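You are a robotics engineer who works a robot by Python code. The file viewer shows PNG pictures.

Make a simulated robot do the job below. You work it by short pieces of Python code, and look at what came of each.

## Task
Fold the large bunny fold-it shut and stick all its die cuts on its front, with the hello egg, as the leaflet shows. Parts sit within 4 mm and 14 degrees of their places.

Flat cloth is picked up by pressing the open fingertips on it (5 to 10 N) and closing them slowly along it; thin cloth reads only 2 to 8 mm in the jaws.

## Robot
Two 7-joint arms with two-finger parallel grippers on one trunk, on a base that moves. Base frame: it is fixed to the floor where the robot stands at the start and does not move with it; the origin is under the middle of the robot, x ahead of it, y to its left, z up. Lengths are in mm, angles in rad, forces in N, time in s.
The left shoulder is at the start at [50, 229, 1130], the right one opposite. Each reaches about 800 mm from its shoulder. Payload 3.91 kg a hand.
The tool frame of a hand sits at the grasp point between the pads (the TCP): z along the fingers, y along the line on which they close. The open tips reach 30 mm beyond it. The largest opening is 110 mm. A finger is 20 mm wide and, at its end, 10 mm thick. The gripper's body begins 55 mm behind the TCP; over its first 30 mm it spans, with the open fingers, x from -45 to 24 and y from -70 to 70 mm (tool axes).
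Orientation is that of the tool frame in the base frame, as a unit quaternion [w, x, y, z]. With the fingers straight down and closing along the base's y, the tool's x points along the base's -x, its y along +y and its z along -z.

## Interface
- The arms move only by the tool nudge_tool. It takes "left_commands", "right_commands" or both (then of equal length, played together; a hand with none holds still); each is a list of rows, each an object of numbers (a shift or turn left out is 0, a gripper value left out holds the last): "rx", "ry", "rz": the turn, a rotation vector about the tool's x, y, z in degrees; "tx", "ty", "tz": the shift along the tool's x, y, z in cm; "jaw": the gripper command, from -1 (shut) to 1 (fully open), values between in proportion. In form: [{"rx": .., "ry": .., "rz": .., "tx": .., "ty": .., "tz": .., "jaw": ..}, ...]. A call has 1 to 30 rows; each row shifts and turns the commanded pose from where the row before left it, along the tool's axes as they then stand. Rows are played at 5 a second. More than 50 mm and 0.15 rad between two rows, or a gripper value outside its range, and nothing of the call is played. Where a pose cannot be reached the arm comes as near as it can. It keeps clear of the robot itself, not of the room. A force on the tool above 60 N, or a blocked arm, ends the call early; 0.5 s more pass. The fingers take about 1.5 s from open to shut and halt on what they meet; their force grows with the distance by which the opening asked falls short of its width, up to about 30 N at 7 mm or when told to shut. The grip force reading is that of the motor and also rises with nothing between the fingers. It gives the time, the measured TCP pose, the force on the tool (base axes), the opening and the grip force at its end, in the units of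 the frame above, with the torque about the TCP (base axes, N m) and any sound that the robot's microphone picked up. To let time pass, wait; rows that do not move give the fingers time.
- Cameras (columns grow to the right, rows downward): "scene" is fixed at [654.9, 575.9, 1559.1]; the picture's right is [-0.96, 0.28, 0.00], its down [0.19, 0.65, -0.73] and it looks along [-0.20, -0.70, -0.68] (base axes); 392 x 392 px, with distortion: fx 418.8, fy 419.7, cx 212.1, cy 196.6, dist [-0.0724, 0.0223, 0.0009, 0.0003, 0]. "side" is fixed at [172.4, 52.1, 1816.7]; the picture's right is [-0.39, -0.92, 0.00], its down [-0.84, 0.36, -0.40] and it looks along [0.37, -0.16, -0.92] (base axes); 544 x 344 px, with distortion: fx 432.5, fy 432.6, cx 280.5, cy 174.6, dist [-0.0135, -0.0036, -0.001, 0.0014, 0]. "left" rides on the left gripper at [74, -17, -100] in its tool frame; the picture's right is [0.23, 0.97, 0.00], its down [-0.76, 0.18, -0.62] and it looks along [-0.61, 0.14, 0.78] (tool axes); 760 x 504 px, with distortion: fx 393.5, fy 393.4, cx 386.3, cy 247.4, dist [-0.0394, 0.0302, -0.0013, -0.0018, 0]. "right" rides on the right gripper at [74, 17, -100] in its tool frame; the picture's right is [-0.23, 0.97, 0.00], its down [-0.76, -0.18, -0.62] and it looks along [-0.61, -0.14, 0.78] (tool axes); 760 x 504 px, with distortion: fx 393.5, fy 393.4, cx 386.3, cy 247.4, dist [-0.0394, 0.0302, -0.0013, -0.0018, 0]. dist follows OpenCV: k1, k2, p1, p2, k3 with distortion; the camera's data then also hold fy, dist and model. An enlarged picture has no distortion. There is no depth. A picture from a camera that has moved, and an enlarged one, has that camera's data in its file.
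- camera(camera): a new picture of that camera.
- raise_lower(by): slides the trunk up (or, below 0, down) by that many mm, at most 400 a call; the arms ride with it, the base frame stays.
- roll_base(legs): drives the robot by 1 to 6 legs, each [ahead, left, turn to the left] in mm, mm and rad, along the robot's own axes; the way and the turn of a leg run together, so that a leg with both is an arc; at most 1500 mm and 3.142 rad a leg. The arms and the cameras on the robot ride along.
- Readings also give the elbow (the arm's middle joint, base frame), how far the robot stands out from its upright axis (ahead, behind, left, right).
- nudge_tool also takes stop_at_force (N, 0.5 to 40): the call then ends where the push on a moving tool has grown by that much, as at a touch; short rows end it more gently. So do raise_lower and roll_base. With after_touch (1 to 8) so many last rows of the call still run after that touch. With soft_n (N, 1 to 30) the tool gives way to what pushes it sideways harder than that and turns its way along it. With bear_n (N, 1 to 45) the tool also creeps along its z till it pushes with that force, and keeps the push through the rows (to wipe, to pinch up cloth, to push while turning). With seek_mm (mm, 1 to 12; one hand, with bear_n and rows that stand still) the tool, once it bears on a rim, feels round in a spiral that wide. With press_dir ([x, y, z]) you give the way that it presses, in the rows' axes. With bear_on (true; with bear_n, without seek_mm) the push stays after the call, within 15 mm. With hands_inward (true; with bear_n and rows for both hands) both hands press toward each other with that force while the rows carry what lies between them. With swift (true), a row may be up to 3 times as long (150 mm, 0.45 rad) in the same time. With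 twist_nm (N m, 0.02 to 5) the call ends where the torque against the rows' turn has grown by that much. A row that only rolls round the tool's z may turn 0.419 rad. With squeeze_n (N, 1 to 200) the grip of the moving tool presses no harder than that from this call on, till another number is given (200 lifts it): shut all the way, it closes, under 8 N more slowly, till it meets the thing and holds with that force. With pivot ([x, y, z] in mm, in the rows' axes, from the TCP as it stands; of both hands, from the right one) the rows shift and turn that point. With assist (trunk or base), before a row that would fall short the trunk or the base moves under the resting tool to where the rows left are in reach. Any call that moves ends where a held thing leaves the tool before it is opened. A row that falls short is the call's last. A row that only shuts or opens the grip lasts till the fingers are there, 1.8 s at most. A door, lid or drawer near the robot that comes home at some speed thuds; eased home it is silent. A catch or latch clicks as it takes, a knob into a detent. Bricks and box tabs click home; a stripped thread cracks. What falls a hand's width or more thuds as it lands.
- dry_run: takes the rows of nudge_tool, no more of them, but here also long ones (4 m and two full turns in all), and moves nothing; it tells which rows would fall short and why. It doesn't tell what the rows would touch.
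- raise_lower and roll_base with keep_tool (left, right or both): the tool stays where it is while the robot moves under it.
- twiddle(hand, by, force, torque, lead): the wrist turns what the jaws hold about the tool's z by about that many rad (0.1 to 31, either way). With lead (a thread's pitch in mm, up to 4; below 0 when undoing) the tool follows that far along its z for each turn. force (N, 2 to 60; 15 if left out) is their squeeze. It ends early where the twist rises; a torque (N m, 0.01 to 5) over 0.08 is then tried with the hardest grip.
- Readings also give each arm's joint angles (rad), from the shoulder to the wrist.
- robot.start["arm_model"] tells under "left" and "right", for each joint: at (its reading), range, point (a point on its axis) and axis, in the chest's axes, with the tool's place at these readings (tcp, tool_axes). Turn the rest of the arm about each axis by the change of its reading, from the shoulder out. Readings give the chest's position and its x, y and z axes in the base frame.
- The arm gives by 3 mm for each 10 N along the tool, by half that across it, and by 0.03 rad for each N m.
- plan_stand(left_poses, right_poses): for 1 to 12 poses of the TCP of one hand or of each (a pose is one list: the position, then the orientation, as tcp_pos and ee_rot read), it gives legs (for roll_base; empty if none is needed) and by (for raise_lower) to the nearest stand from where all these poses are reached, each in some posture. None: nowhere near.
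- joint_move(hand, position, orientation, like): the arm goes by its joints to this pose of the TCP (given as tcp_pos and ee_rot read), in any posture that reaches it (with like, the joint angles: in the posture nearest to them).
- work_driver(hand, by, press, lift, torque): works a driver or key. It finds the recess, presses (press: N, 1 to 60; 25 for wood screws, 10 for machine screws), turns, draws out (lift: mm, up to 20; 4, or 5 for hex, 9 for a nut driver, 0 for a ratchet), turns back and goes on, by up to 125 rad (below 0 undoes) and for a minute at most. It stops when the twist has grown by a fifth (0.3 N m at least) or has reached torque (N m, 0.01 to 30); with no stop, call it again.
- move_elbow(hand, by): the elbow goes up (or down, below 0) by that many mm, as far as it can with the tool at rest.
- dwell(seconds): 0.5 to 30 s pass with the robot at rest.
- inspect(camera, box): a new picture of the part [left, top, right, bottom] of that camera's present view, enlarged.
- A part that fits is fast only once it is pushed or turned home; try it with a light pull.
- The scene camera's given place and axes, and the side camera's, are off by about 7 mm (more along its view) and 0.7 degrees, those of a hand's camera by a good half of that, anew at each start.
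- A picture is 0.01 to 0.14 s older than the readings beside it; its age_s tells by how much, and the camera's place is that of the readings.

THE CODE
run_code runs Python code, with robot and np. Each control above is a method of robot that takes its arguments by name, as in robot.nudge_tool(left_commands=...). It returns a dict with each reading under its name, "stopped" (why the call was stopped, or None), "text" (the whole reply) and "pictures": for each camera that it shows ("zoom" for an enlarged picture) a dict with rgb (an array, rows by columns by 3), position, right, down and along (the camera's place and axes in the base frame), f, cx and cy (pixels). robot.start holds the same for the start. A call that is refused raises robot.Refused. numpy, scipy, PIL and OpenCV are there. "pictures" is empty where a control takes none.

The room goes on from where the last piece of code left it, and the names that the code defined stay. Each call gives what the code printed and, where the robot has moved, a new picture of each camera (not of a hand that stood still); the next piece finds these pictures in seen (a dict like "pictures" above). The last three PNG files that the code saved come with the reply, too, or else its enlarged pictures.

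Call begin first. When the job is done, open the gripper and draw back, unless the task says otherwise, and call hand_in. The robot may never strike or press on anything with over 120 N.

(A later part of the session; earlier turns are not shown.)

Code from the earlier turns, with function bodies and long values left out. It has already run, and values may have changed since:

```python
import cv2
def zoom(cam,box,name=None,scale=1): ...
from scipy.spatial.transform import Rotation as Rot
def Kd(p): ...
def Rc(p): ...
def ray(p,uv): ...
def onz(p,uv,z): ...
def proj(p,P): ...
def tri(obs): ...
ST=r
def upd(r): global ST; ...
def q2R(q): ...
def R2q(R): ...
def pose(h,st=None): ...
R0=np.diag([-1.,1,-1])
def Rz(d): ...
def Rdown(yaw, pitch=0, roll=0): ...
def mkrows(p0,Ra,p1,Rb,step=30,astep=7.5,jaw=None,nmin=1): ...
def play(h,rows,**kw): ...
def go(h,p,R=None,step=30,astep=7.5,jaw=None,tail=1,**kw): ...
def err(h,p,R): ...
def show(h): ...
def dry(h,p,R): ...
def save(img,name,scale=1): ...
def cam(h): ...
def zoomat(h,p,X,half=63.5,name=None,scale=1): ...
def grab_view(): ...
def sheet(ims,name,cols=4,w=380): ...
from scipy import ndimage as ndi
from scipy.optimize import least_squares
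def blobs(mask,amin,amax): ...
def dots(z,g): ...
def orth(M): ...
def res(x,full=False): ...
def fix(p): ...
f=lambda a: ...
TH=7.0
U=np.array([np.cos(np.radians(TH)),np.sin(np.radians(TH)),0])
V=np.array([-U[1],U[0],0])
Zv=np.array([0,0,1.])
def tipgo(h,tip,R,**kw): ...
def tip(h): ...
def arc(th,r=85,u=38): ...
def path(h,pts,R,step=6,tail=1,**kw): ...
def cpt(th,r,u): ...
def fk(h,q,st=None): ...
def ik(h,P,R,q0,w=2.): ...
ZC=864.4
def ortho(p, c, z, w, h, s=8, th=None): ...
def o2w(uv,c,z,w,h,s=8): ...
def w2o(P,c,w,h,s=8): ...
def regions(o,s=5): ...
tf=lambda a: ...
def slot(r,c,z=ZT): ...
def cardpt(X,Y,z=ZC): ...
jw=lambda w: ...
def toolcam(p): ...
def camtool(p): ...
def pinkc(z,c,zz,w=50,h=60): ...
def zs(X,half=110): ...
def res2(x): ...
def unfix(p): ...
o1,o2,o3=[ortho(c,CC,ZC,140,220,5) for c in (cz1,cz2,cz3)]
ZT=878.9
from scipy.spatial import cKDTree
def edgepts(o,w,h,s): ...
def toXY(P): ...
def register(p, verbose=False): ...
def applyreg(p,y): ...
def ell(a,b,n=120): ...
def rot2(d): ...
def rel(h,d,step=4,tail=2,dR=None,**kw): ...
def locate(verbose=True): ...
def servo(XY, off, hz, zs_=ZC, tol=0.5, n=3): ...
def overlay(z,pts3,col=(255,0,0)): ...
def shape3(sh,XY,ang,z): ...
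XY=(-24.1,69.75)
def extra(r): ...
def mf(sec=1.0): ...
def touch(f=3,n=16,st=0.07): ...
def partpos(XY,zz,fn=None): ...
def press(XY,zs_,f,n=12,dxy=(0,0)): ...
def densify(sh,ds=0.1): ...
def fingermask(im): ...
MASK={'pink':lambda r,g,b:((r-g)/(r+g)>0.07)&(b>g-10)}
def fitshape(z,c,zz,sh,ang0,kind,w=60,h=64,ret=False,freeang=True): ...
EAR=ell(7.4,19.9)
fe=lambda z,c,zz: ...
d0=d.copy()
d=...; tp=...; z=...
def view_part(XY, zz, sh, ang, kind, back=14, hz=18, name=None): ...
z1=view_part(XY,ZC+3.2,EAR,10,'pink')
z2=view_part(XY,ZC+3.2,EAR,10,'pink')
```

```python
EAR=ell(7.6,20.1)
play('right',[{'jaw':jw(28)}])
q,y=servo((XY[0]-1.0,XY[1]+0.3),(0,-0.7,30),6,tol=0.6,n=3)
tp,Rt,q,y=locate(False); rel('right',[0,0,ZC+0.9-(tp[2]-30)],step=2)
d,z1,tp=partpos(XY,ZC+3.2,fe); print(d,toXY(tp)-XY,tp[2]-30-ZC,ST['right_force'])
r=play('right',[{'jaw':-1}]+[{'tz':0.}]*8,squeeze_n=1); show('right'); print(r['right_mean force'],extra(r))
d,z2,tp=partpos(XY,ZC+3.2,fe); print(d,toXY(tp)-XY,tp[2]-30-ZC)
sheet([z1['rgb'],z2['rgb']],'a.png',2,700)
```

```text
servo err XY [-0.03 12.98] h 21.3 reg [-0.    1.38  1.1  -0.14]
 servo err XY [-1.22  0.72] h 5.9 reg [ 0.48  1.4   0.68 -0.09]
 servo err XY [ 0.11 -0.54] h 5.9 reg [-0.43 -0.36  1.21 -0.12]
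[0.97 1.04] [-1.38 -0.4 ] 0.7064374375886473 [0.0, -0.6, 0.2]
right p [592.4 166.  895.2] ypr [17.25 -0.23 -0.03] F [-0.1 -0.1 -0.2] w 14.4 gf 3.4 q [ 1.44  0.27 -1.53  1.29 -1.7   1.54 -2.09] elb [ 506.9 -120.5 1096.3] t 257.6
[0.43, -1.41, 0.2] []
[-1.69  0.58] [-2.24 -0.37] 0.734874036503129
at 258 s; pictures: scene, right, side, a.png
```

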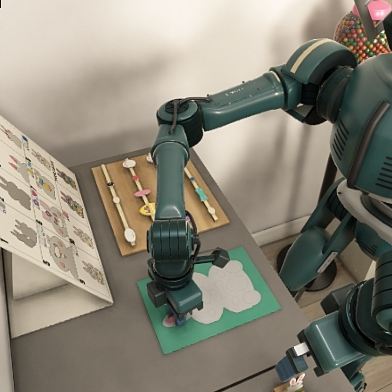

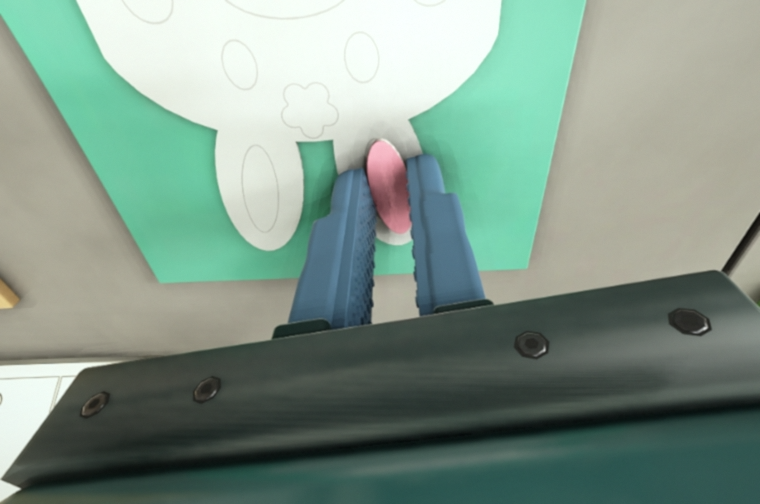

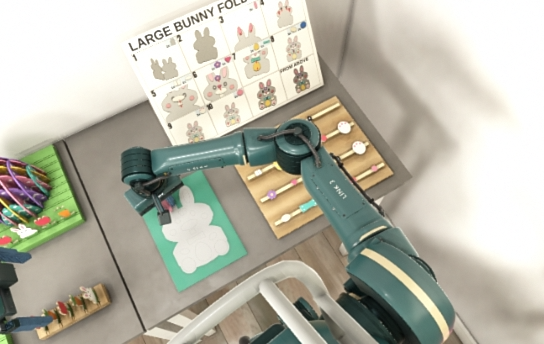

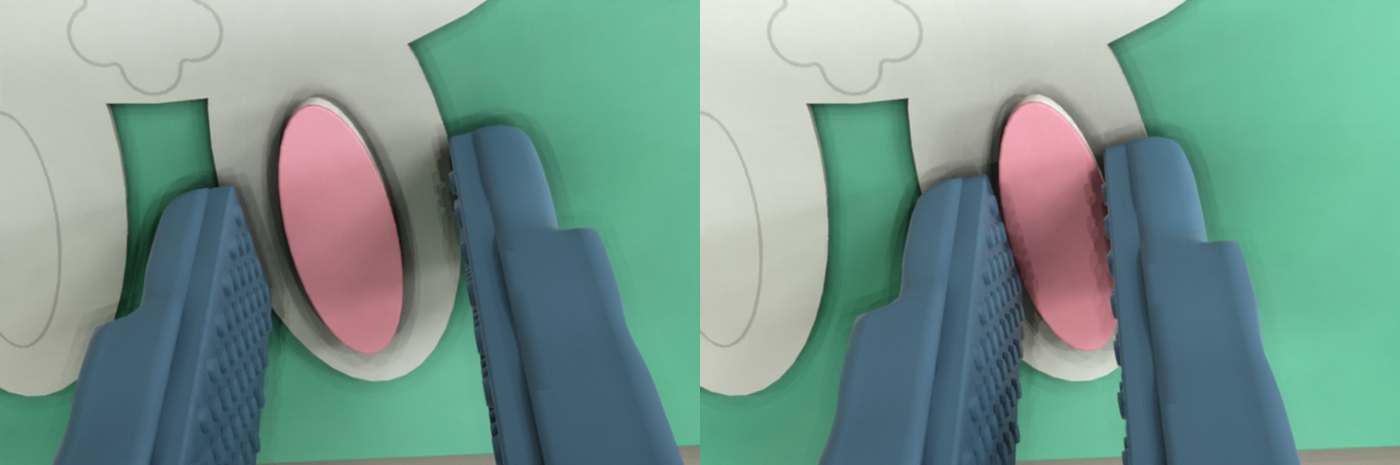

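```python
play('right',[{'jaw':jw(28)}])
q,y=servo((XY[0],XY[1]),(0,-0.7,30),1.2,tol=0.5,n=3)
d,z1,tp=partpos(XY,ZC+3.2,fe); print(d,toXY(tp)-XY,tp[2]-30-ZC,ST['right_force'])
r=play('right',[{'jaw':-1}]+[{'tz':0.}]*8,squeeze_n=1); show('right'); print(r['right_mean force'],extra(r))
d,z2,tp=partpos(XY,ZC+3.2,fe); print(d,toXY(tp)-XY,tp[2]-30-ZC)
sheet([z1['rgb'],z2['rgb']],'a.png',2,700)
```

```text
servo err XY [-1.53 -0.22] h 0.8 reg [-0.02  1.89 -0.4  -0.14]
 servo err XY [-0.12  0.33] h 1.8 reg [-1.36  0.39  0.52 -0.15]
[-1.8   0.68] [-0.84  0.11] 1.88397888975976 [-0.4, -0.1, -0.2]
right p [591.8 164.7 896.1] ypr [17.25 -0.23 -0.03] F [ 0.3 -0.9 -0.2] w 14.7 gf 3.5 q [ 1.44  0.28 -1.53  1.3  -1.7   1.54 -2.09] elb [ 505.3 -120.7 1096.9] t 261.9
[0.11, -0.13, 0.05] []
[-0.41  2.88] [-0.77  0.22] 1.761232601397296
at 262 s; pictures: scene, side, a.png
```

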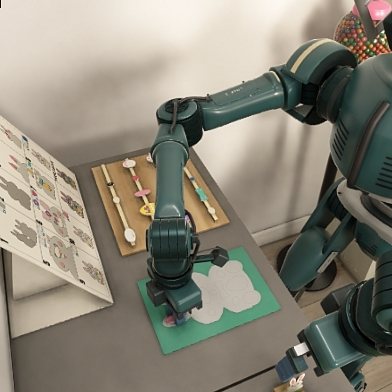

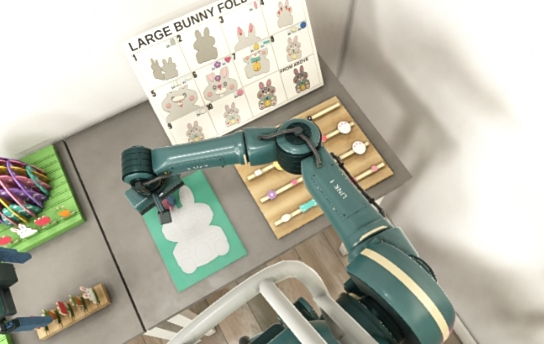

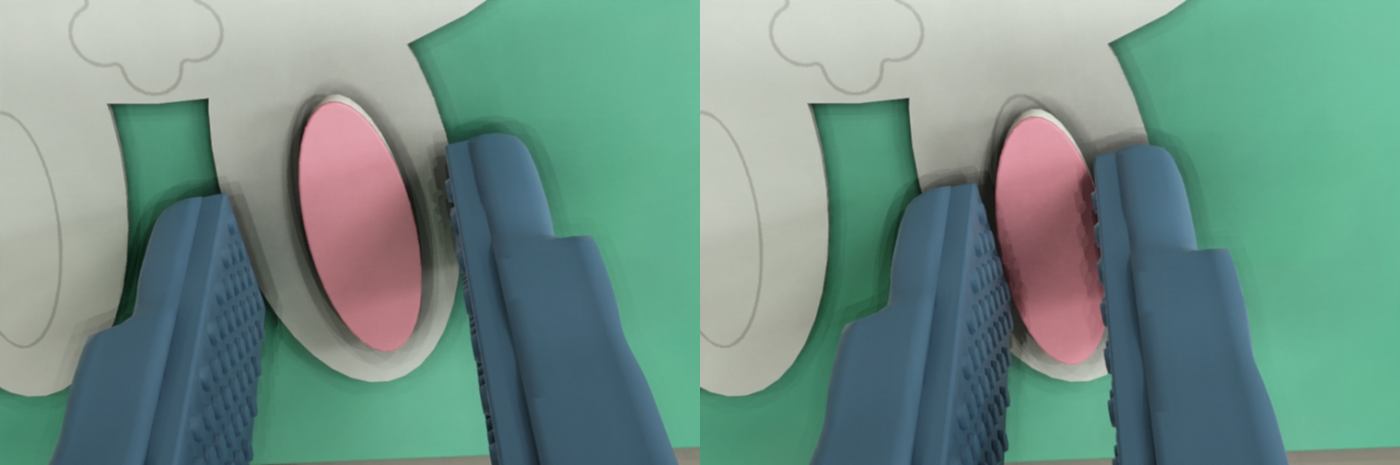

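```python
play('right',[{'jaw':jw(26)},{'tz':0.}],squeeze_n=8); play('right',[{'tz':-0.3}]*3+[{'tz':0.}])
def outline_from(o,X,Y,dX,dY,grow):
    s=5; g=o.astype(np.float32).mean(2); gb=cv2.GaussianBlur(g,(0,0),1); line=(cv2.morphologyEx(gb,cv2.MORPH_CLOSE,np.ones((9,9)))-gb)>4.0
    n,lab=cv2.connectedComponents((~line).astype(np.uint8),connectivity=4); m=ndi.binary_fill_holes(lab==lab[int((110-Y-dY)*s),int((X+dX+70)*s)])
    D=ndi.distance_transform_edt(~m)-ndi.distance_transform_edt(m); D=cv2.resize(cv2.GaussianBlur(D.astype(np.float32),(0,0),1.5),None,fx=4,fy=4,interpolation=cv2.INTER_CUBIC)
    cs,_=cv2.findContours((D<=2.2+grow*s).astype(np.uint8),cv2.RETR_EXTERNAL,cv2.CHAIN_APPROX_NONE); c=max(cs,key=len)[:,0].astype(float)
    c=ndi.gaussian_filter1d(c,4,axis=0,mode='wrap'); P=np.c_[(c[:,0]+.5)/20-70-dX-X,110-(c[:,1]+.5)/20-dY-Y]
    return P[::6]
def poly(p): return densify(np.array(p,float),0.4)
SH={'ear':ell(7.6,20.1),'eye':ell(6,8),'cheek':ell(8,8),'muzzle':ell(21,11),'paw':ell(11,7.5),'foot':ell(15,17),'knot':ell(6,6),'pad':ell(7,7),
 'teeth':poly([(-7,-5.3),(-6.3,-6),(6.3,-6),(7,-5.3),(7,5.3),(6.3,6),(-6.3,6),(-7,5.3)]),
 'bow':outline_from(o2,0,-33.8,1.1,0.12,1.0),'egg':outline_from(o2,0,-69.05,1.1,0.12,1.0),'flower':outline_from(o3,0,39.6,1.48,0.07,1.0),
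 'nose':poly([(-6,5.6),(-7.1,4.8),(-7.1,3.5),(-1.1,-5),(0,-5.6),(1.1,-5),(7.1,3.5),(7.1,4.8),(6,5.6)])}
for k in ('bow','egg','flower'): print(k,SH[k].min(0),SH[k].max(0))
TK=3.2
def fitedge(z,c,zz,sh,ang0,rng=3.5,arng=8,vis=False):
    s=8; ext=np.abs(sh).max()+rng+4; w=h=int(2*ext)
    o=ortho(z,c,zz,w,h,s); im=np.log(cv2.GaussianBlur(o.astype(np.float32),(0,0),1.2)+12)
    gx=cv2.Sobel(im,cv2.CV_32F,1,0)/8; gy=-cv2.Sobel(im,cv2.CV_32F,0,1)/8
    bad=(o.max(2)<4)
    FM=finger_px(z)
    if FM is not None:
        zz_=dict(z); zz_['rgb']=FM; bad|=ortho(zz_,c,zz,w,h,s)>0
    bad=ndi.binary_dilation(bad,iterations=3); gx[bad]=0; gy[bad]=0
    T=densify(sh,0.35); Nn=np.roll(T,-1,0)-np.roll(T,1,0); Nn=np.c_[Nn[:,1],-Nn[:,0]]; Nn/=np.linalg.norm(Nn,axis=1)[:,None]
    if (Nn*T).sum()<0: Nn=-Nn
    dn=z['position']-np.array([c[0],c[1],zz]); nad=np.array([-dn@V,dn@U]); k=2.6/dn[2]
    def score(dx,dy,a):
        M=rot2(a); P=T@M.T; N=Nn@M.T; vv=(nad-P)*k; vb=(vv*N).sum(1)>0.35
        P=np.vstack([P,(P+vv)[vb]]); W=np.r_[np.ones(len(N)),0.5*np.ones(vb.sum())]; N=np.vstack([N,N[vb]])
        mx=((P[:,0][None]+dx[:,None]+w/2)*s-.5).astype(np.float32); my=((h/2-P[:,1][None]-dy[:,None])*s-.5).astype(np.float32)
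        g=cv2.remap(gx,mx,my,cv2.INTER_LINEAR)*N[None,:,0,None]+cv2.remap(gy,mx,my,cv2.INTER_LINEAR)*N[None,:,1,None]
        g=np.linalg.norm(g,axis=2); return (np.tanh(g/0.04)*W).sum(1)/W.sum()
    best=(-1,0,0,ang0)
    for r_,st,ar,ast in ((rng,0.25,arng,2.),(0.3,0.06,min(arng,2),0.5)):
        gxs,gys=np.meshgrid(np.arange(-r_,r_+1e-6,st)+best[1],np.arange(-r_,r_+1e-6,st)+best[2]); gxs,gys=gxs.ravel(),gys.ravel(); a0=best[3]; best=(-1,)+best[1:]
        for a in a0+np.arange(-ar,ar+1e-6,ast):
            sc=score(gxs,gys,a); i=np.argmax(sc)
            if sc[i]>best[0]: best=(sc[i],gxs[i],gys[i],a)
    P=np.array([c[0],c[1],zz])-best[1]*V+best[2]*U
    return P,float(best[3]),round(float(best[0]),2)
def finger_px(z):
    im=cv2.GaussianBlur(z['rgb'],(0,0),1.5); hsv=cv2.cvtColor(im,cv2.COLOR_RGB2HSV)
    m=((hsv[...,0]>93)&(hsv[...,0]<118)&(hsv[...,1]>45)&(hsv[...,1]<150)).astype(np.uint8)
    m=cv2.morphologyEx(m,cv2.MORPH_CLOSE,np.ones((7,7))); n,lab,st,ce=cv2.connectedComponentsWithStats(m)
    keep=[i for i in range(1,n) if st[i,4]>400 and st[i,1]+st[i,3]>=m.shape[0]-2]
    return (np.isin(lab,keep)*255).astype(np.uint8)
def ov(z,P,sh,ang,zz,col=(255,0,0)):
    s2=densify(sh,0.4)@rot2(ang).T; pts=np.array([P[0],P[1],zz])-s2[:,:1]*V+s2[:,1:]*U
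    return overlay(z,[pts],col)
def measure(name,XY,ang,zz,half=110):
    tp,Rt,q,y=locate(False); z=applyreg(fix(zoomat('right',q,cardpt(*XY,zz),half)),y)
    P,a,sc=fitedge(z,cardpt(*XY),zz,SH[name],ang,4,0 if name in('cheek','knot','pad') else 14)
    print('  %s off'%name,toXY(P)-XY,'ang',round(a-ang,1),'score',sc)
    im=ov(z,P,SH[name],a,zz,(0,0,255)); return toXY(P)-XY,a-ang,im,z
d,a,im,z=measure('ear',XY,10,ZC+TK); save(im,'a.png')
```

```text
bow [-21.22  -8.64] [21.17  8.75]
egg [-18.42 -24.  ] [18.42 24.05]
flower [-10.4   -9.58] [10.24 10.65]
  ear off [-0.69  2.69] ang -4.5 score 0.98
at 264 s; pictures: scene, right, side, a.png
```

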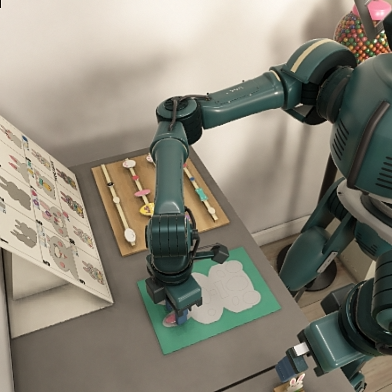

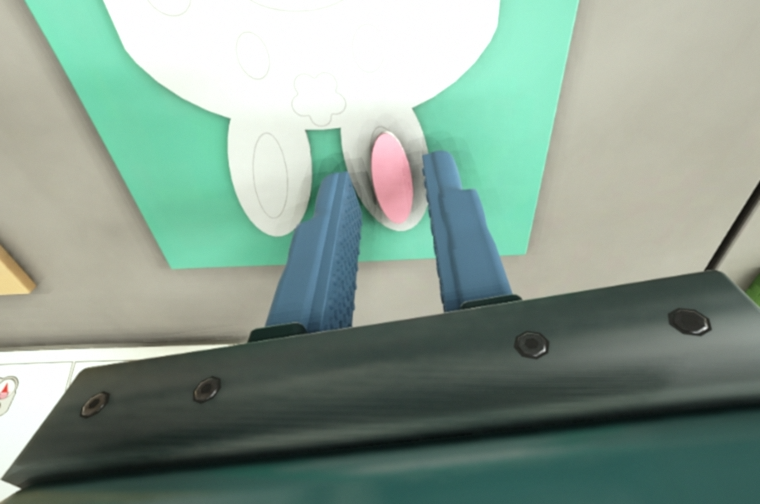

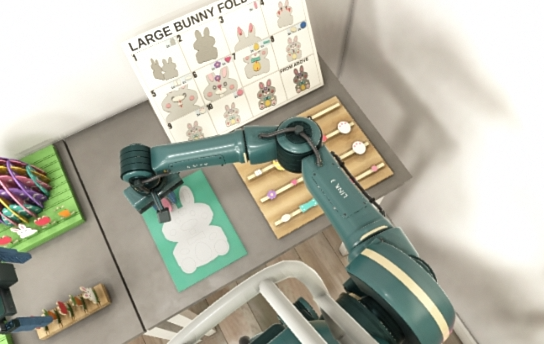

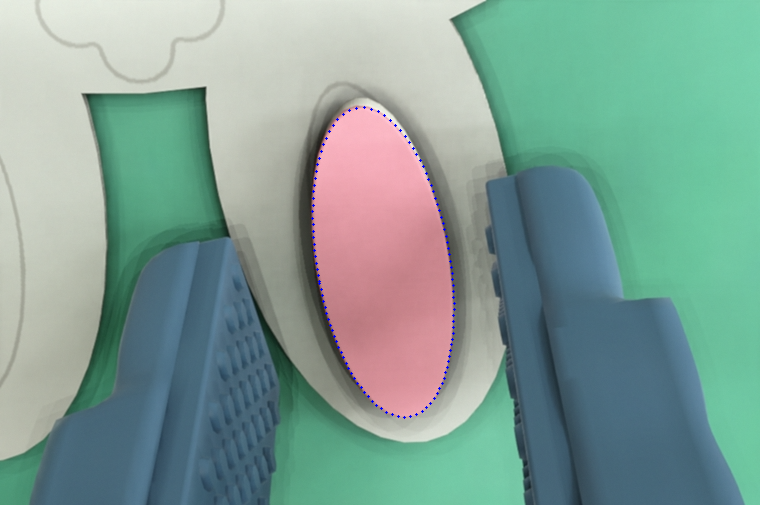

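```python
def tyaw(): 
    p,R=pose('right'); return Rot.from_matrix(R@R0.T).as_euler('ZYX',degrees=True)[0]-TH
ROUND=('cheek','knot','pad')
def inhand(name,relang,ox=0,dz=0):
    # relang: part angle minus tool yaw. returns offset in tool frame and relative angle
    z=fix(zoom('right',[270,105,500,258])); tp,Rt=camtool(z); c=tp+Rt@np.array([ox,-0.7,30-TK-dz])
    yaw=Rot.from_matrix(Rt@R0.T).as_euler('ZYX',degrees=True)[0]-TH
    P,a,sc=fitedge(z,c,c[2],SH[name],yaw+relang,3.5,0 if name in ROUND else 12)
    off=Rt.T@(P-tp); print('  in hand',off,'relang',round(a-yaw,1),'score',sc,'w',ST['right_width'])
    return off,a-yaw,ov(z,P,SH[name],a,c[2],(0,0,255))
def setdown(name,XY,ang,off,ra,zs_=ZC,opening=6,dz=0):
    R=Rdown(TH+ang-ra); t=cardpt(*XY,zs_); t2=t-R[:,0]*off[0]-R[:,1]*off[1]
    if np.linalg.norm(tip('right')[:2]-t2[:2])>15:
        tipgo('right',t2+(915-zs_)*Zv,R,step=25,tail=0); tipgo('right',t2+12*Zv,R,step=12,tail=1)
    tipgo('right',t2+7*Zv,R,step=5,tail=2)
    off2,ra2,im=inhand(name,ra,off[0],dz)
    if np.linalg.norm(off2-off)>1.2 or abs(ra2-ra)>4: print('MOVED IN HAND?'); return im
    servo(XY,off,3.5,zs_,tol=0.6,n=3)
    w=ST['right_width']; touch(2.0); print('  touch h',round(tip('right')[2]-zs_,1))
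    play('right',[{'jaw':jw(w+opening)}]+[{'tz':0.}]); play('right',[{'tz':-0.15}]*3+[{'tz':-0.4}]*2+[{'tz':0.}])
    return None
def press(XY,zs_,f=14,n=12,dxy=(0,0)):
    if ST['right_width']>2: play('right',[{'jaw':-1}]+[{'tz':0.}],squeeze_n=8)
    q,y=servo((XY[0]+dxy[0],XY[1]+dxy[1]),(0,-0.7,30),3.5,zs_,tol=1.5,n=2)
    touch(); r=play('right',[{'tz':0.}]*n,bear_n=f); print('  press',r['right_mean force'],r['right_force'],'h',round(tip('right')[2]-zs_,1),extra(r))
    r=play('right',[{'tz':-0.8}]+[{'tz':-0.6}]*2+[{'tz':0.}])
def look(name,XY,ang,zz,back=None,hz=14):
    p,R=pose('right'); back=np.abs(SH[name]).max()+5 if back is None else back
    tipgo('right',cardpt(*XY,zz)-back*R[:,0]+hz*Zv,R,step=10,tail=2)
    return measure(name,XY,ang,zz)
servo((XY[0]+d[0],XY[1]+d[1]),(0,-0.7,30),3.5,tol=0.6,n=3)
touch(2.0); play('right',[{'jaw':-1}]+[{'tz':0.}]*3,squeeze_n=8); play('right',[{'tz':-0.15}]*3+[{'tz':-0.4}]+[{'tz':0.}])
off,ra,im0=inhand('ear',0)
e=setdown('ear',XY,10,off,ra)
d,a,im1,z=measure('ear',XY,10,ZC+TK); ims=[im0,im1]
if e is None and np.linalg.norm(d)<1.6 and abs(a)<5:
    press(XY,ZC+TK); d,a,im2,z=look('ear',XY,10,ZC+TK); ims.append(im2)
sheet(ims,'a.png',3,500)
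```

```text
servo err XY [ 0.94 -2.35] h 10.1 reg [-0.01  1.25 -0.25 -0.03]
 servo err XY [ 0.39 -0.17] h 3.1 reg [-0.24  1.97 -0.29 -0.09]
  in hand [ 0.42 -0.19 26.8 ] relang -4.5 score 0.62 w 14.5
  in hand [ 0.52 -0.1  26.8 ] relang -4.5 score 0.62 w 14.5
 servo err XY [ 0.39 -0.54] h 4.9 reg [-0.25  0.3  -1.1  -0.1 ]
 servo err XY [-0.69 -0.23] h 3.8 reg [-1.2   0.09  0.62 -0.09]
 servo err XY [-0.02  0.57] h 3.7 reg [ 0.57  0.03  0.37 -0.05]
  touch h 0.6
  ear off [0.12 0.32] ang 0.5 score 0.98
 servo err XY [0.54 1.55] h 8.8 reg [0.15 0.45 0.35 0.02]
 servo err XY [ 0.53 -0.35] h 3.3 reg [-1.49  0.89 -0.25 -0.07]
  press [-1.38, -2.59, 13.38] [-2.0, -2.2, 12.7] h 0.4 []
  ear off [0.12 0.44] ang 0.0 score 0.99
at 285 s; pictures: scene, right, side, a.png
```

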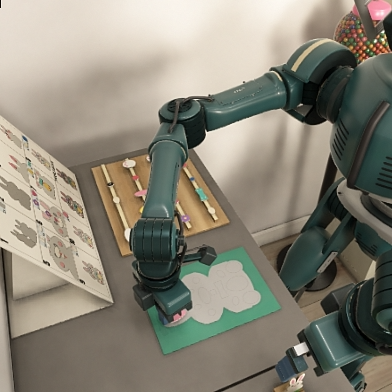

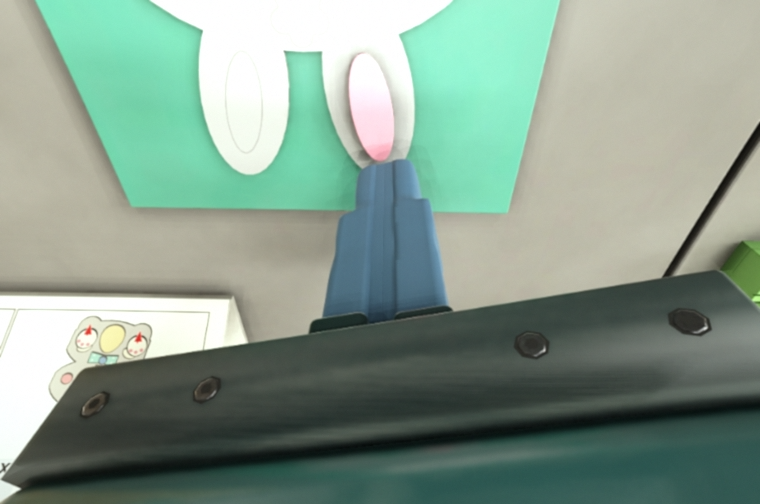

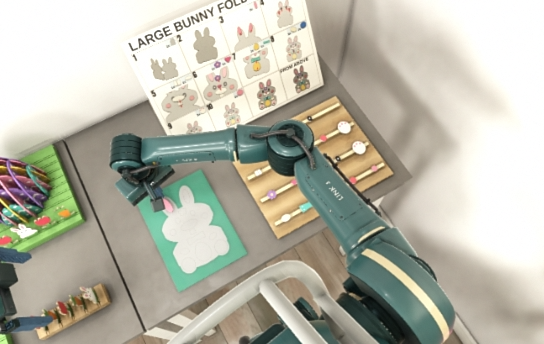

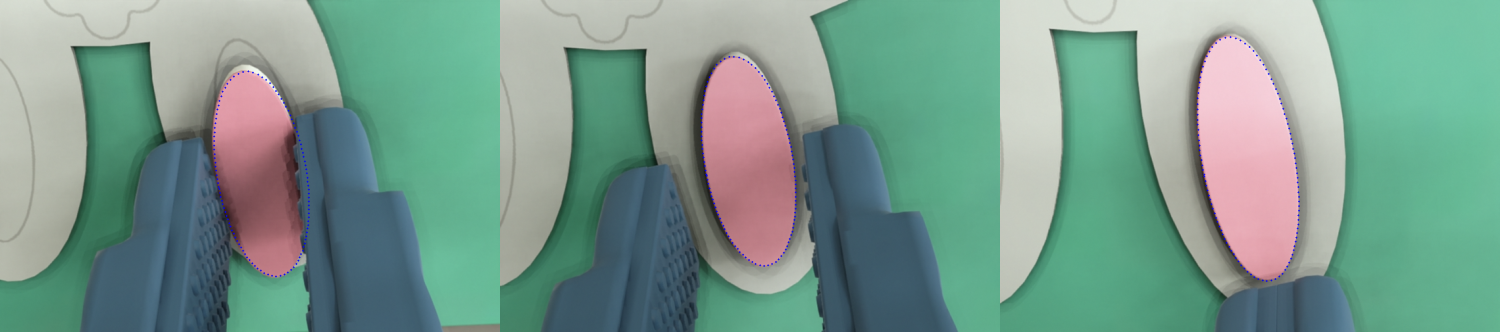

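```python
ZR=875.7
def width_along(name,yaw):
    d=np.array([np.cos(np.radians(yaw)),np.sin(np.radians(yaw))]); s=SH[name]@d; return s.max()-s.min(),(s.max()+s.min())/2
def pick(name,rc,yaw=0,ox=0,sq=8,rail=None,deep=0.7):
    # yaw: tool yaw relative to the part; ox: wanted part offset along tool x
    s=slot(*rc,ZT); R=Rdown(TH+yaw); w,mid=width_along(name,yaw); rail=(abs(yaw)<20) if rail is None else rail
    want=np.array([ox,-0.5-mid*(-1),0]); want[1]=-0.5+mid
    t=s-R@want
    tp0=tip('right')
    if tp0[2]<905: tipgo('right',[tp0[0],tp0[1],915],pose('right')[1],step=15,tail=0)
    tipgo('right',[t[0],t[1],920],R,step=28,jaw=jw(w+13),tail=0); tipgo('right',[t[0],t[1],ZT+12],R,step=12,tail=1); tipgo('right',[t[0],t[1],ZT+4],R,step=5,tail=2)
    for i in range(4):
        z=fix(zoom('right',[270,100,500,253])); tp,Rt=camtool(z); zt=(tp[2]+pose('right')[0][2])/2; z['position']=z['position']+(zt-tp[2])*Zv; tp[2]=zt
        P,a,sc=fitedge(z,s,ZT,SH[name],0,3.5,0 if name in ROUND else 4); d=P-(tp+Rt@want); d[2]=0
        print(' pick err',Rt.T@d,'slot diff',P-s,'ang',a,'score',sc,'tip h',round(zt-30-ZR,1))
        if np.linalg.norm(d)<0.8 or i==3: break
        rel('right',d+[0,0,ZT+2.5-(zt-30)])
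    im0=ov(z,P,SH[name],a,ZT,(0,0,255))
    if sc<0.55 or np.linalg.norm(d)>1.8: print('BAD FIT'); return None,None,[im0],0
    if rail: touch(2.0,n=22); dz=0; print('  rail at',round(tip('right')[2],1))
    else:
        rel('right',[0,0,ZR-deep-(zt-30)],step=2,stop_at_force=4)
        for i in range(3):
            tp,Rt=camtool(fix(cam('right'))); zt=(tp[2]+pose('right')[0][2])/2; dz=ZR-(zt-30); print('  tips below rail top',round(dz,1))
            if dz>deep-0.6: break
            rel('right',[0,0,dz-deep])
    play('right',[{'jaw':-1}]+[{'tz':0.}]*3,squeeze_n=sq); print('  grip',ST['right_width'],'expect',round(w,1),ST['right_gripper_force'],ST['right_force'])
    play('right',[{'tz':-0.15}]*3+[{'tz':-0.4}]*2+[{'tz':-1.2}]*2+[{'tz':0.}])
    off,ra,im1=inhand(name,-yaw,ox,dz)
    if abs(ST['right_width']-w)>2.5: print('BAD GRIP'); return None,None,[im0,im1],dz
    return off,ra,[im0,im1],dz
DONE={}
def put(key,name,XY,ang,off,ra,ims,dz=0,zs_=ZC,f=14,opening=6,presses=((0,0),)):
    e=setdown(name,XY,ang,off,ra,zs_,opening,dz)
    if e is not None: ims.append(e); return False
    d,a,im,z=measure(name,XY,ang,zs_+TK); ims.append(im)
    if np.linalg.norm(d)>1.8 or abs(a)>6: print('OFF PLACE, not pressed'); return False
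    for dxy in presses: press(XY,zs_+TK,f,dxy=dxy)
    d,a,im,z=look(name,XY,ang,zs_+TK); ims.append(im); DONE[key]=(name,XY,ang,zs_,d,a); return True
def job(key,name,rc,XY,ang,yaw=0,ox=0,sq=8,**kw):
    print('==',key); off,ra,ims,dz=pick(name,rc,yaw,ox,sq)
    ok=off is not None and put(key,name,XY,ang,off,ra,ims,dz,**kw)
    sheet(ims,key+'.png',4,400); show('right'); return ok
DONE['earL']=('ear',XY,10,ZC,d,a)
job('earR','ear',(1,2),(24.1,69.75),-10)
```

```text
== earR
 pick err [-1.62  1.56  0.01] slot diff [1.03 0.32 0.  ] ang -0.5 score 0.99 tip h 8.0
 pick err [ 1.26  0.65 -0.01] slot diff [0.81 0.04 0.  ] ang -0.5 score 0.99 tip h 5.2
 pick err [ 0.61 -0.65 -0.  ] slot diff [-0.65 -0.9   0.  ] ang -0.5 score 0.99 tip h 6.5
 pick err [-0.39 -0.48  0.  ] slot diff [0.75 0.54 0.  ] ang -0.5 score 0.99 tip h 6.6
  rail at 876.7
  grip 14.3 expect 15.2 7.7 [-1.0, 0.3, 0.2]
  in hand [-0.06 -0.58 26.8 ] relang 0.5 score 0.61 w 14.3
  in hand [-0.17 -0.3  26.8 ] relang 0.5 score 0.6 w 14.3
 servo err XY [ 0.59 -0.36] h 7.6 reg [-0.52  0.54  1.31 -0.07]
 servo err XY [ 0.23 -0.31] h 3.9 reg [-0.13  0.96 -0.19 -0.11]
  touch h 0.4
  ear off [-0.25 -1.32] ang -1.0 score 0.97
 servo err XY [ 0.9  -1.31] h 9.2 reg [ 0.22  0.04 -0.84 -0.01]
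 servo err XY [-0.25  0.62] h 4.3 reg [-0.06  1.32  0.7  -0.11]
  press [-0.75, -2.28, 13.17] [-0.9, -2.6, 14.7] h 0.1 []
  ear off [-0.38 -1.38] ang -0.5 score 0.99
right p [622.1 112.7 912.7] ypr [-3.67  0.13  0.34] F [ 0.9 -1.  -0.3] w 0.0 gf 23.8 q [ 1.42  0.42 -1.44  1.34 -1.72  1.6  -1.83] elb [ 509.  -168.2 1092.3] t 319.5
at 320 s; pictures: scene, right, side, earR.png
```

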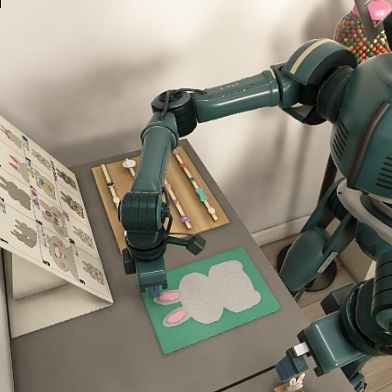

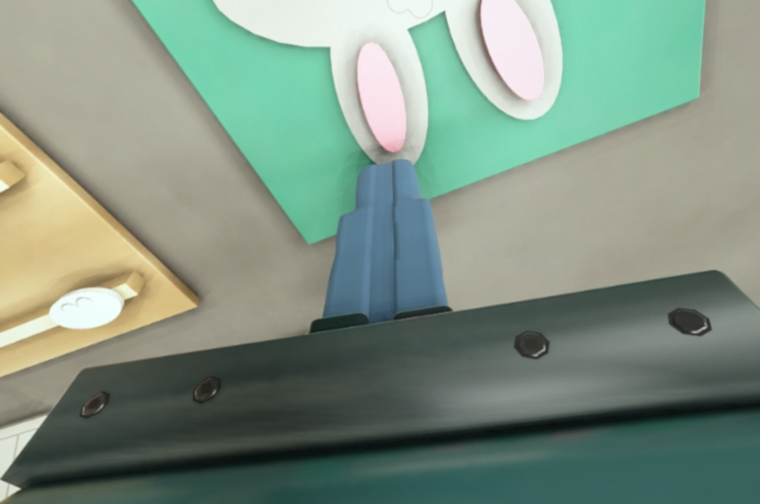

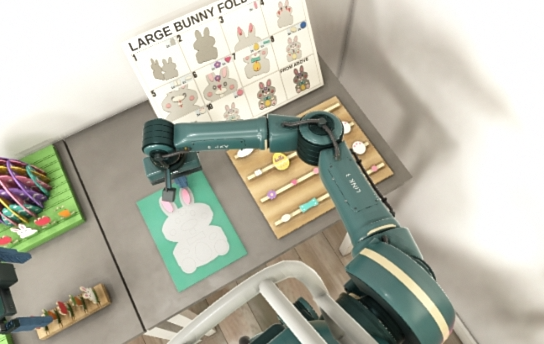

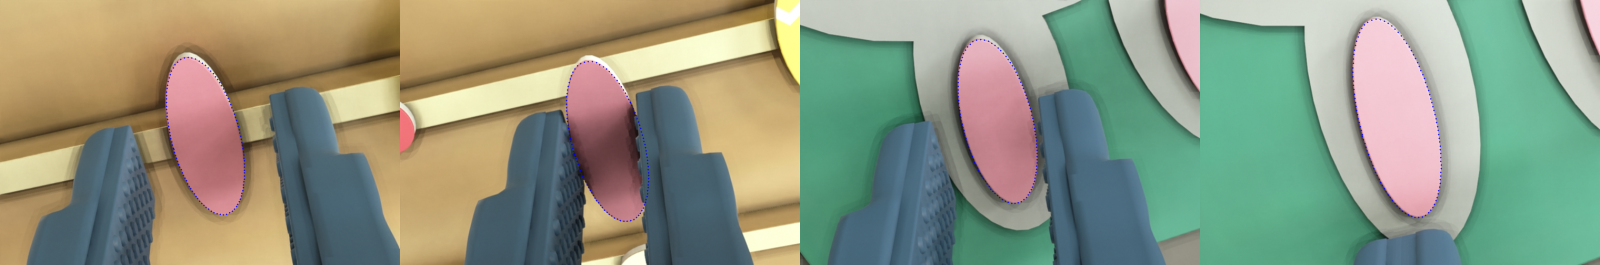

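```python
def setdown(name,XY,ang,off,ra,zs_=ZC,opening=6,dz=0):
    R=Rdown(TH+ang-ra); t=cardpt(*XY,zs_); t2=t-R[:,0]*off[0]-R[:,1]*off[1]
    if np.linalg.norm(tip('right')[:2]-t2[:2])>15:
        tipgo('right',t2+(915-zs_)*Zv,R,step=25,tail=0); tipgo('right',t2+14*Zv,R,step=12,tail=1)
    tipgo('right',t2+7*Zv,R,step=5,tail=2)
    off2,ra2,im=inhand(name,ra,off[0],dz)
    if np.linalg.norm(off2-off)>1.2 or abs(ra2-ra)>5: print('MOVED IN HAND?'); return im
    off=(off+off2)/2; w=ST['right_width']; bias=np.zeros(2)
    for k in range(3):
        servo(np.array(XY)-bias,off,3.0 if zs_>ZC+1 else 4.0,zs_,tol=0.7,n=3)
        touch(2.0); tp,Rt,q,y=locate(False); e=toXY(tp+Rt@off)-XY; print('  touch h',round(tip('right')[2]-zs_,1),round(tp[2]-30-zs_,1),'err',e)
        if np.linalg.norm(e)<1.1 or k==2: break
        bias=bias+0.5*e; play('right',[{'tz':-0.2}]*2+[{'tz':0.}])
    play('right',[{'jaw':jw(w+opening)}]+[{'tz':0.}]); play('right',[{'tz':-0.15}]*3+[{'tz':-0.4}]*2+[{'tz':0.}])
    return None
def press(XY,zs_,f=14,n=12,dxy=(0,0)):
    if ST['right_width']>2: play('right',[{'jaw':jw(0.6)}]+[{'tz':0.}],squeeze_n=8)
    q,y=servo((XY[0]+dxy[0],XY[1]+dxy[1]),(0,-0.5,30),3.5,zs_,tol=1.5,n=2)
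    touch(); r=play('right',[{'tz':0.}]*n,bear_n=f); print('  press',r['right_mean force'],r['right_force'],'h',round(tip('right')[2]-zs_,1),extra(r))
    r=play('right',[{'tz':-0.8}]+[{'tz':-0.6}]*2+[{'tz':0.}])
ok=job('eyeL','eye',(0,3),(-19.1,24.5),0)
if ok: ok=job('eyeR','eye',(2,3),(19.1,24.5),0)
```

```text
== eyeL
 pick err [-2.18  0.73 -0.01] slot diff [-0.46  0.64  0.  ] ang 1.0 score 1.0 tip h 7.8
 pick err [ 0.2  -0.03  0.  ] slot diff [1.16 0.33 0.  ] ang 0.0 score 1.0 tip h 5.0
  rail at 876.3
  grip 10.8 expect 12.0 12.1 [-0.7, -2.2, 0.5]
  in hand [ 0.06 -0.7  26.8 ] relang -4.0 score 0.56 w 10.8
  in hand [ 0.11 -0.76 26.8 ] relang -2.0 score 0.55 w 10.8
 servo err XY [-0.98  0.38] h 7.9 reg [ 0.44  0.89 -1.08 -0.06]
 servo err XY [0.73 0.82] h 4.0 reg [-1.09 -0.19  0.07 -0.03]
 servo err XY [-0.82 -0.35] h 3.6 reg [-0.3   0.55 -0.63 -0.08]
  touch h -0.6 -0.1 err [ 1.32 -0.05]
 servo err XY [0.56 0.05] h 3.1 reg [-1.58  0.5  -0.47 -0.06]
  touch h 0.3 -0.2 err [-0.1  -0.44]
  eye off [ 0.12 -0.49] ang 4.0 score 0.99
 servo err XY [-0.86 -0.27] h 9.5 reg [-0.47  0.2   1.05 -0.01]
 servo err XY [0.23 0.73] h 2.8 reg [-0.47  1.49  0.72 -0.12]
  press [-0.12, -0.64, 12.99] [-0.4, 0.6, 14.8] h -0.1 []
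  eye off [ 0.31 -0.44] ang 1.0 score 0.99
right p [561.2 158.4 912.9] ypr [11.02 -0.36  0.2 ] F [-0.1 -0.1  0.2] w 0.0 gf 8.5 q [ 1.41  0.33 -1.44  1.47 -1.74  1.63 -1.87] elb [ 508.2 -137.8 1090.1] t 356.9
== eyeR
 pick err [ 0.14  1.2  -0.  ] slot diff [0.58 1.45 0.  ] ang 1.5 score 1.0 tip h 7.0
 pick err [ 0.98 -0.17  0.  ] slot diff [-0.36  0.9   0.  ] ang 1.5 score 1.0 tip h 5.1
 pick err [-0.1  -0.73  0.  ] slot diff [-0.31 -0.1   0.  ] ang 0.0 score 1.0 tip h 6.3
  rail at 876.7
  grip 10.7 expect 12.0 12.6 [0.9, 0.3, 0.3]
  in hand [-0.19 -0.76 26.8 ] relang -3.0 score 0.55 w 10.7
  in hand [-0.2  -0.64 26.8 ] relang 0.0 score 0.54 w 10.7
 servo err XY [-0.28 -1.74] h 6.6 reg [-0.28 -0.63 -0.57 -0.01]
 servo err XY [-0.31 -0.02] h 3.7 reg [-0.55 -0.8  -0.31 -0.11]
  touch h 0.2 -0.2 err [0.72 0.15]
  eye off [0.37 0.56] ang 2.5 score 0.99
 servo err XY [0.35 0.82] h 9.4 reg [-0.18  0.07  0.12 -0.12]
 servo err XY [ 0.79 -0.82] h 2.7 reg [ 0.86  0.85 -0.28 -0.06]
  press [-0.96, -2.01, 13.05] [-1.1, -2.1, 14.8] h 0.3 []
  eye off [0.37 0.26] ang 4.5 score 0.99
right p [564.4 118.7 913. ] ypr [ 9.98  0.12 -0.1 ] F [-0.7  0.2 -0.1] w 0.0 gf 8.9 q [ 1.38  0.44 -1.39  1.57 -1.75  1.67 -1.87] elb [ 507.  -171.2 1077.1] t 390.6
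at 391 s; pictures: scene, right, side, eyeL.png, eyeR.png
```

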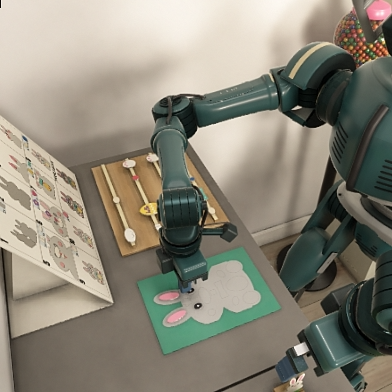

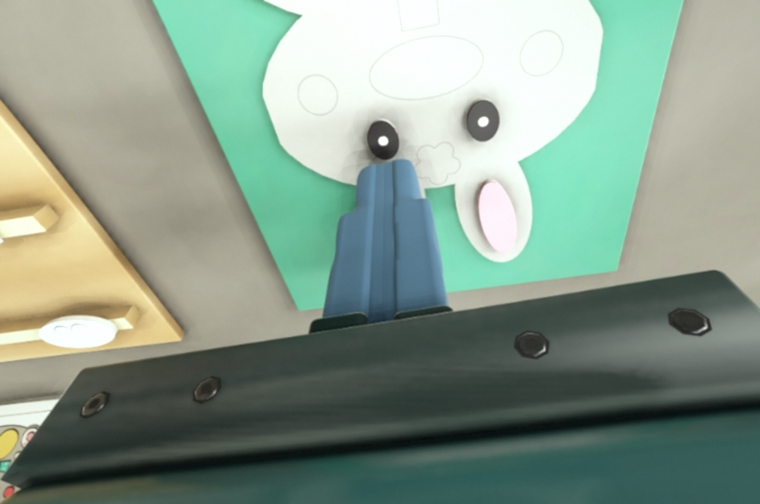

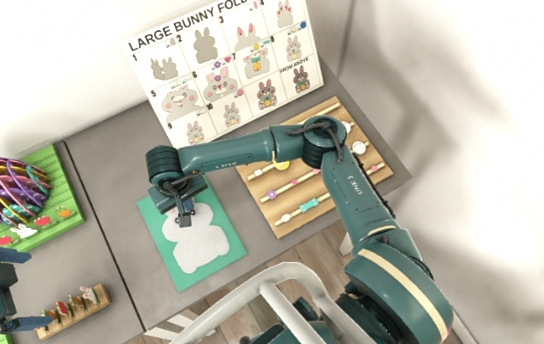

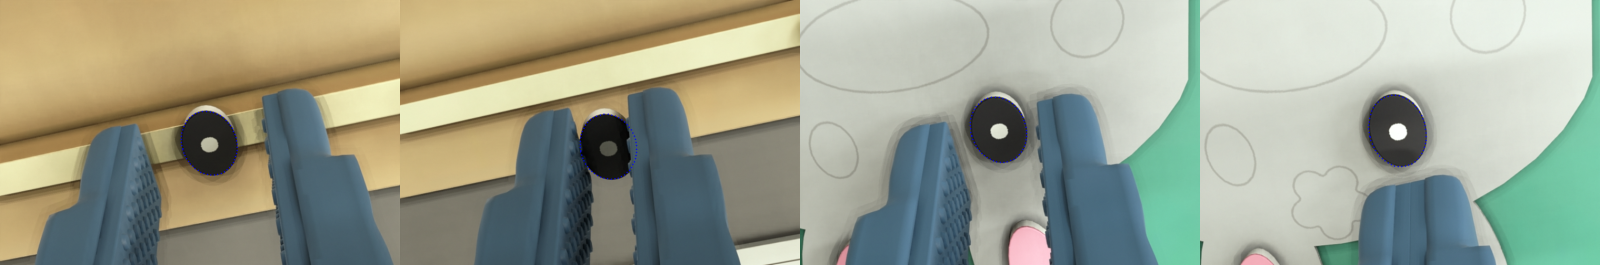

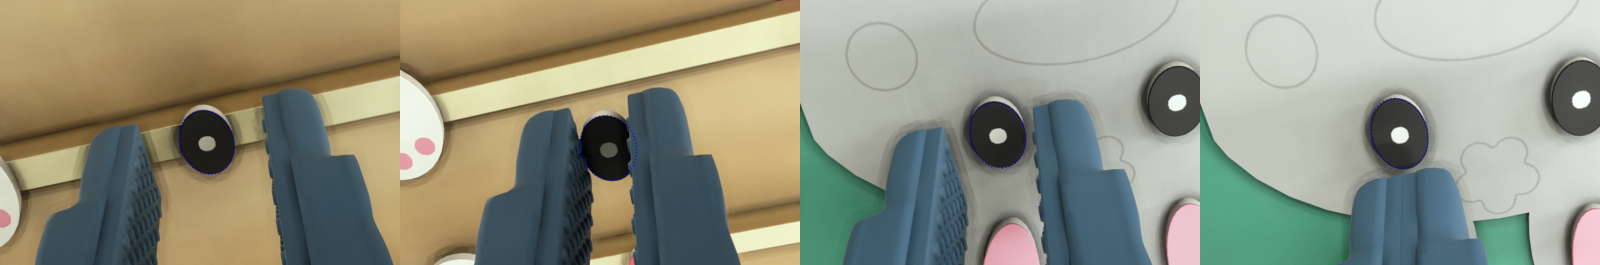

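```python
ok=job('cheekL','cheek',(1,3),(-40.2,4.4),0,ox=-2.5)
if ok: ok=job('cheekR','cheek',(3,3),(40.2,4.4),0,ox=-2.5)
```

```text
== cheekL
 pick err [-0.65 -0.14  0.  ] slot diff [-0.04  0.81  0.  ] ang 0.0 score 0.99 tip h 7.6
  rail at 875.7
  grip 14.7 expect 16.0 6.8 [0.0, -0.3, -0.3]
  in hand [-3.25 -0.51 26.8 ] relang 0.0 score 0.72 w 14.7
  in hand [-3.31 -0.45 26.8 ] relang 0.0 score 0.69 w 14.7
 servo err XY [ 1.38 -0.42] h 7.6 reg [-1.03  0.35  1.51 -0.13]
 servo err XY [-0.05  0.29] h 4.2 reg [ 0.04  0.27 -0.65 -0.09]
  touch h -0.9 -0.2 err [-1.27 -0.33]
 servo err XY [-2.15 -1.39] h 4.2 reg [-0.88  0.45 -0.6  -0.13]
 servo err XY [0.83 0.51] h 3.4 reg [ 0.9   0.47 -0.23 -0.07]
 servo err XY [0.97 0.59] h 4.1 reg [ 0.37  0.64 -1.03 -0.13]
  touch h 0.0 -0.2 err [ 0.48 -0.4 ]
  cheek off [ 0.63 -0.56] ang 0.0 score 0.99
 servo err XY [-0.17 -2.48] h 10.1 reg [ 0.16  0.18 -0.67 -0.  ]
 servo err XY [ 0.19 -0.27] h 3.9 reg [-0.14  1.7  -0.54 -0.11]
  press [-0.75, -2.45, 13.28] [-2.3, -3.1, 14.4] h -0.1 []
  cheek off [ 0.5  -0.69] ang 0.0 score 0.99
right p [537.7 173.1 912.5] ypr [7.22 0.46 0.03] F [-0.9  0.1  0.6] w 0.1 gf 0.1 q [ 1.38  0.27 -1.38  1.49 -1.76  1.69 -1.74] elb [ 504.2 -122.9 1069.2] t 428.2
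== cheekR
 pick err [-0.03 -0.16 -0.  ] slot diff [ 0.07 -1.06  0.  ] ang 0.0 score 0.99 tip h 8.0
  rail at 876.2
  grip 14.7 expect 16.0 8.0 [0.5, 0.9, 0.2]
  in hand [-3.25 -0.58 26.8 ] relang 0.0 score 0.72 w 14.7
  in hand [-3.38 -0.7  26.8 ] relang 0.0 score 0.67 w 14.8
 servo err XY [-0.62 -0.24] h 6.3 reg [-0.27  0.55 -0.52 -0.06]
 servo err XY [-0.34 -0.38] h 3.9 reg [-0.89  0.89 -0.46 -0.04]
  touch h 0.9 -0.1 err [-0.  -0.4]
  cheek off [-0.19 -0.44] ang 0.0 score 0.99
 servo err XY [-0.21 -3.61] h 10.1 reg [-1.86  1.5   0.22 -0.  ]
 servo err XY [0.29 0.57] h 2.4 reg [ 0.64  0.75  1.32 -0.16]
  press [0.99, -2.72, 13.37] [0.5, -1.4, 13.6] h 0.4 []
  cheek off [ 0.19 -0.56] ang 0.0 score 0.99
right p [546.9  94.  914.5] ypr [6.77 0.22 0.13] F [0.9 0.6 0.2] w 0.1 gf 0.2 q [ 1.35  0.52 -1.35  1.71 -1.75  1.7  -1.77] elb [ 505.1 -201.  1066. ] t 461.4
at 461 s; pictures: scene, right, side, cheekL.png, cheekR.png
```

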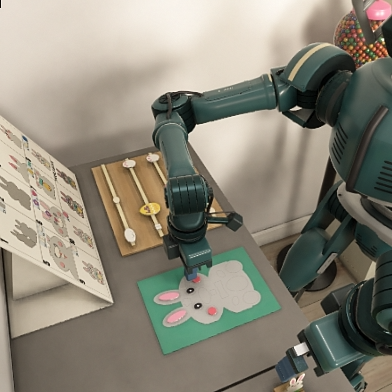

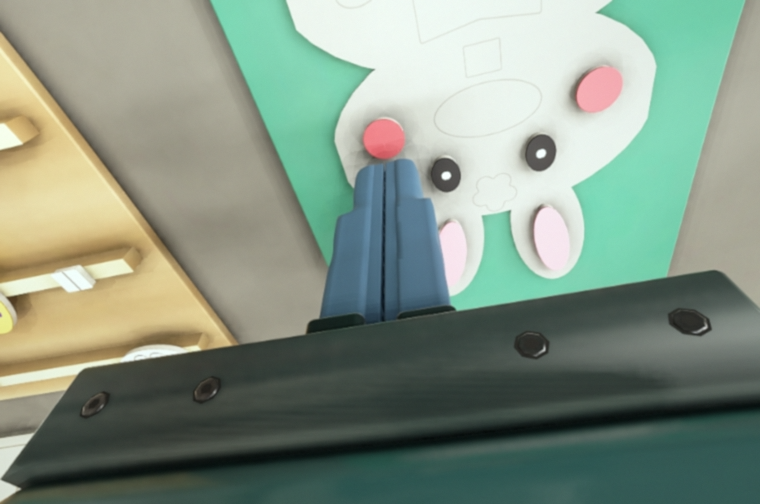

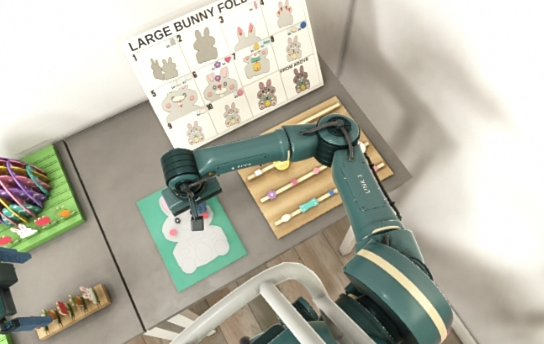

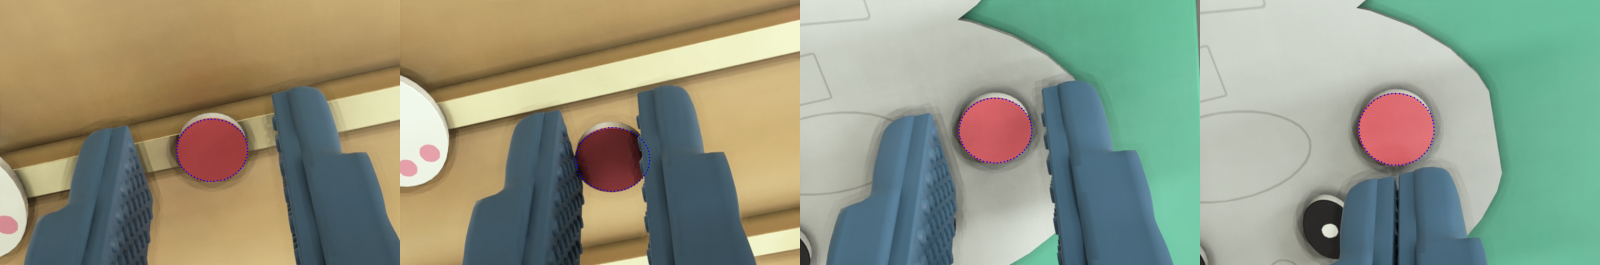

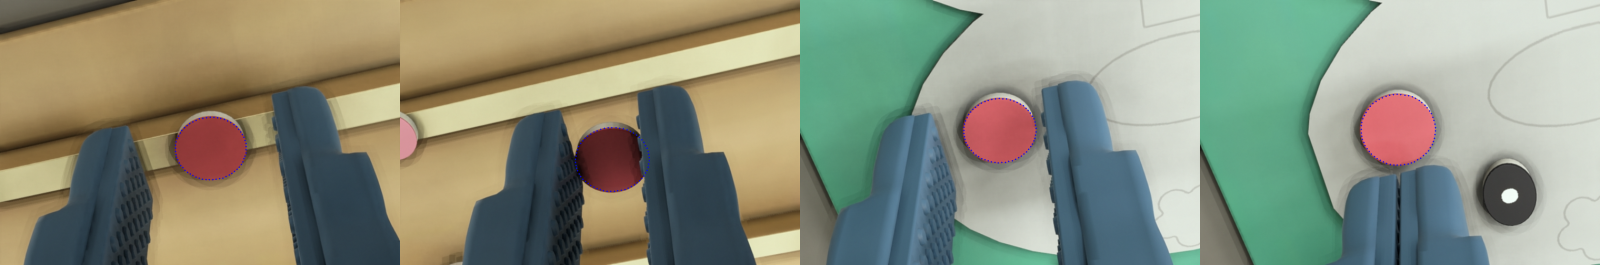

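```python
tipgo('right',tip('right')+30*Zv,pose('right')[1]); 
r=upd(robot.move_elbow(hand='right',by=50)); show('right')
off,ra,ims,dz=pick('muzzle',(0,0),-90,0); sheet(ims,'a.png',2,600); show('right')
```

```text
right p [544.1  94.2 939.4] ypr [6.77 0.23 0.01] F [-0.9 -0.3 -2.7] w 0.1 gf 0.0 q [ 1.55  0.54 -1.53  1.72 -1.58  1.6  -1.75] elb [ 507.7 -205.7 1121.5] t 463.2
 pick err [-1.71 -0.4  -0.  ] slot diff [1.06 1.14 0.  ] ang 0.0 score 0.94 tip h 7.4
 pick err [ 0.4   0.45 -0.  ] slot diff [0.95 0.93 0.  ] ang 0.0 score 0.94 tip h 5.3
  tips below rail top 0.1
  grip 21.5 expect 22.0 7.4 [-0.8, -0.1, 0.5]
  in hand [ 0.75 -0.76 26.68] relang 89.5 score 0.6 w 21.5
right p [648.6 -52.6 940.9] ypr [-83.03   0.17  -0.15] F [-0.6  0.  -0.4] w 21.5 gf 6.9 q [ 1.54  0.87 -1.53  1.57 -1.59  1.59 -0.65] elb [ 480.  -302.5 1126.4] t 473.9
at 474 s; pictures: scene, right, side, a.png
```

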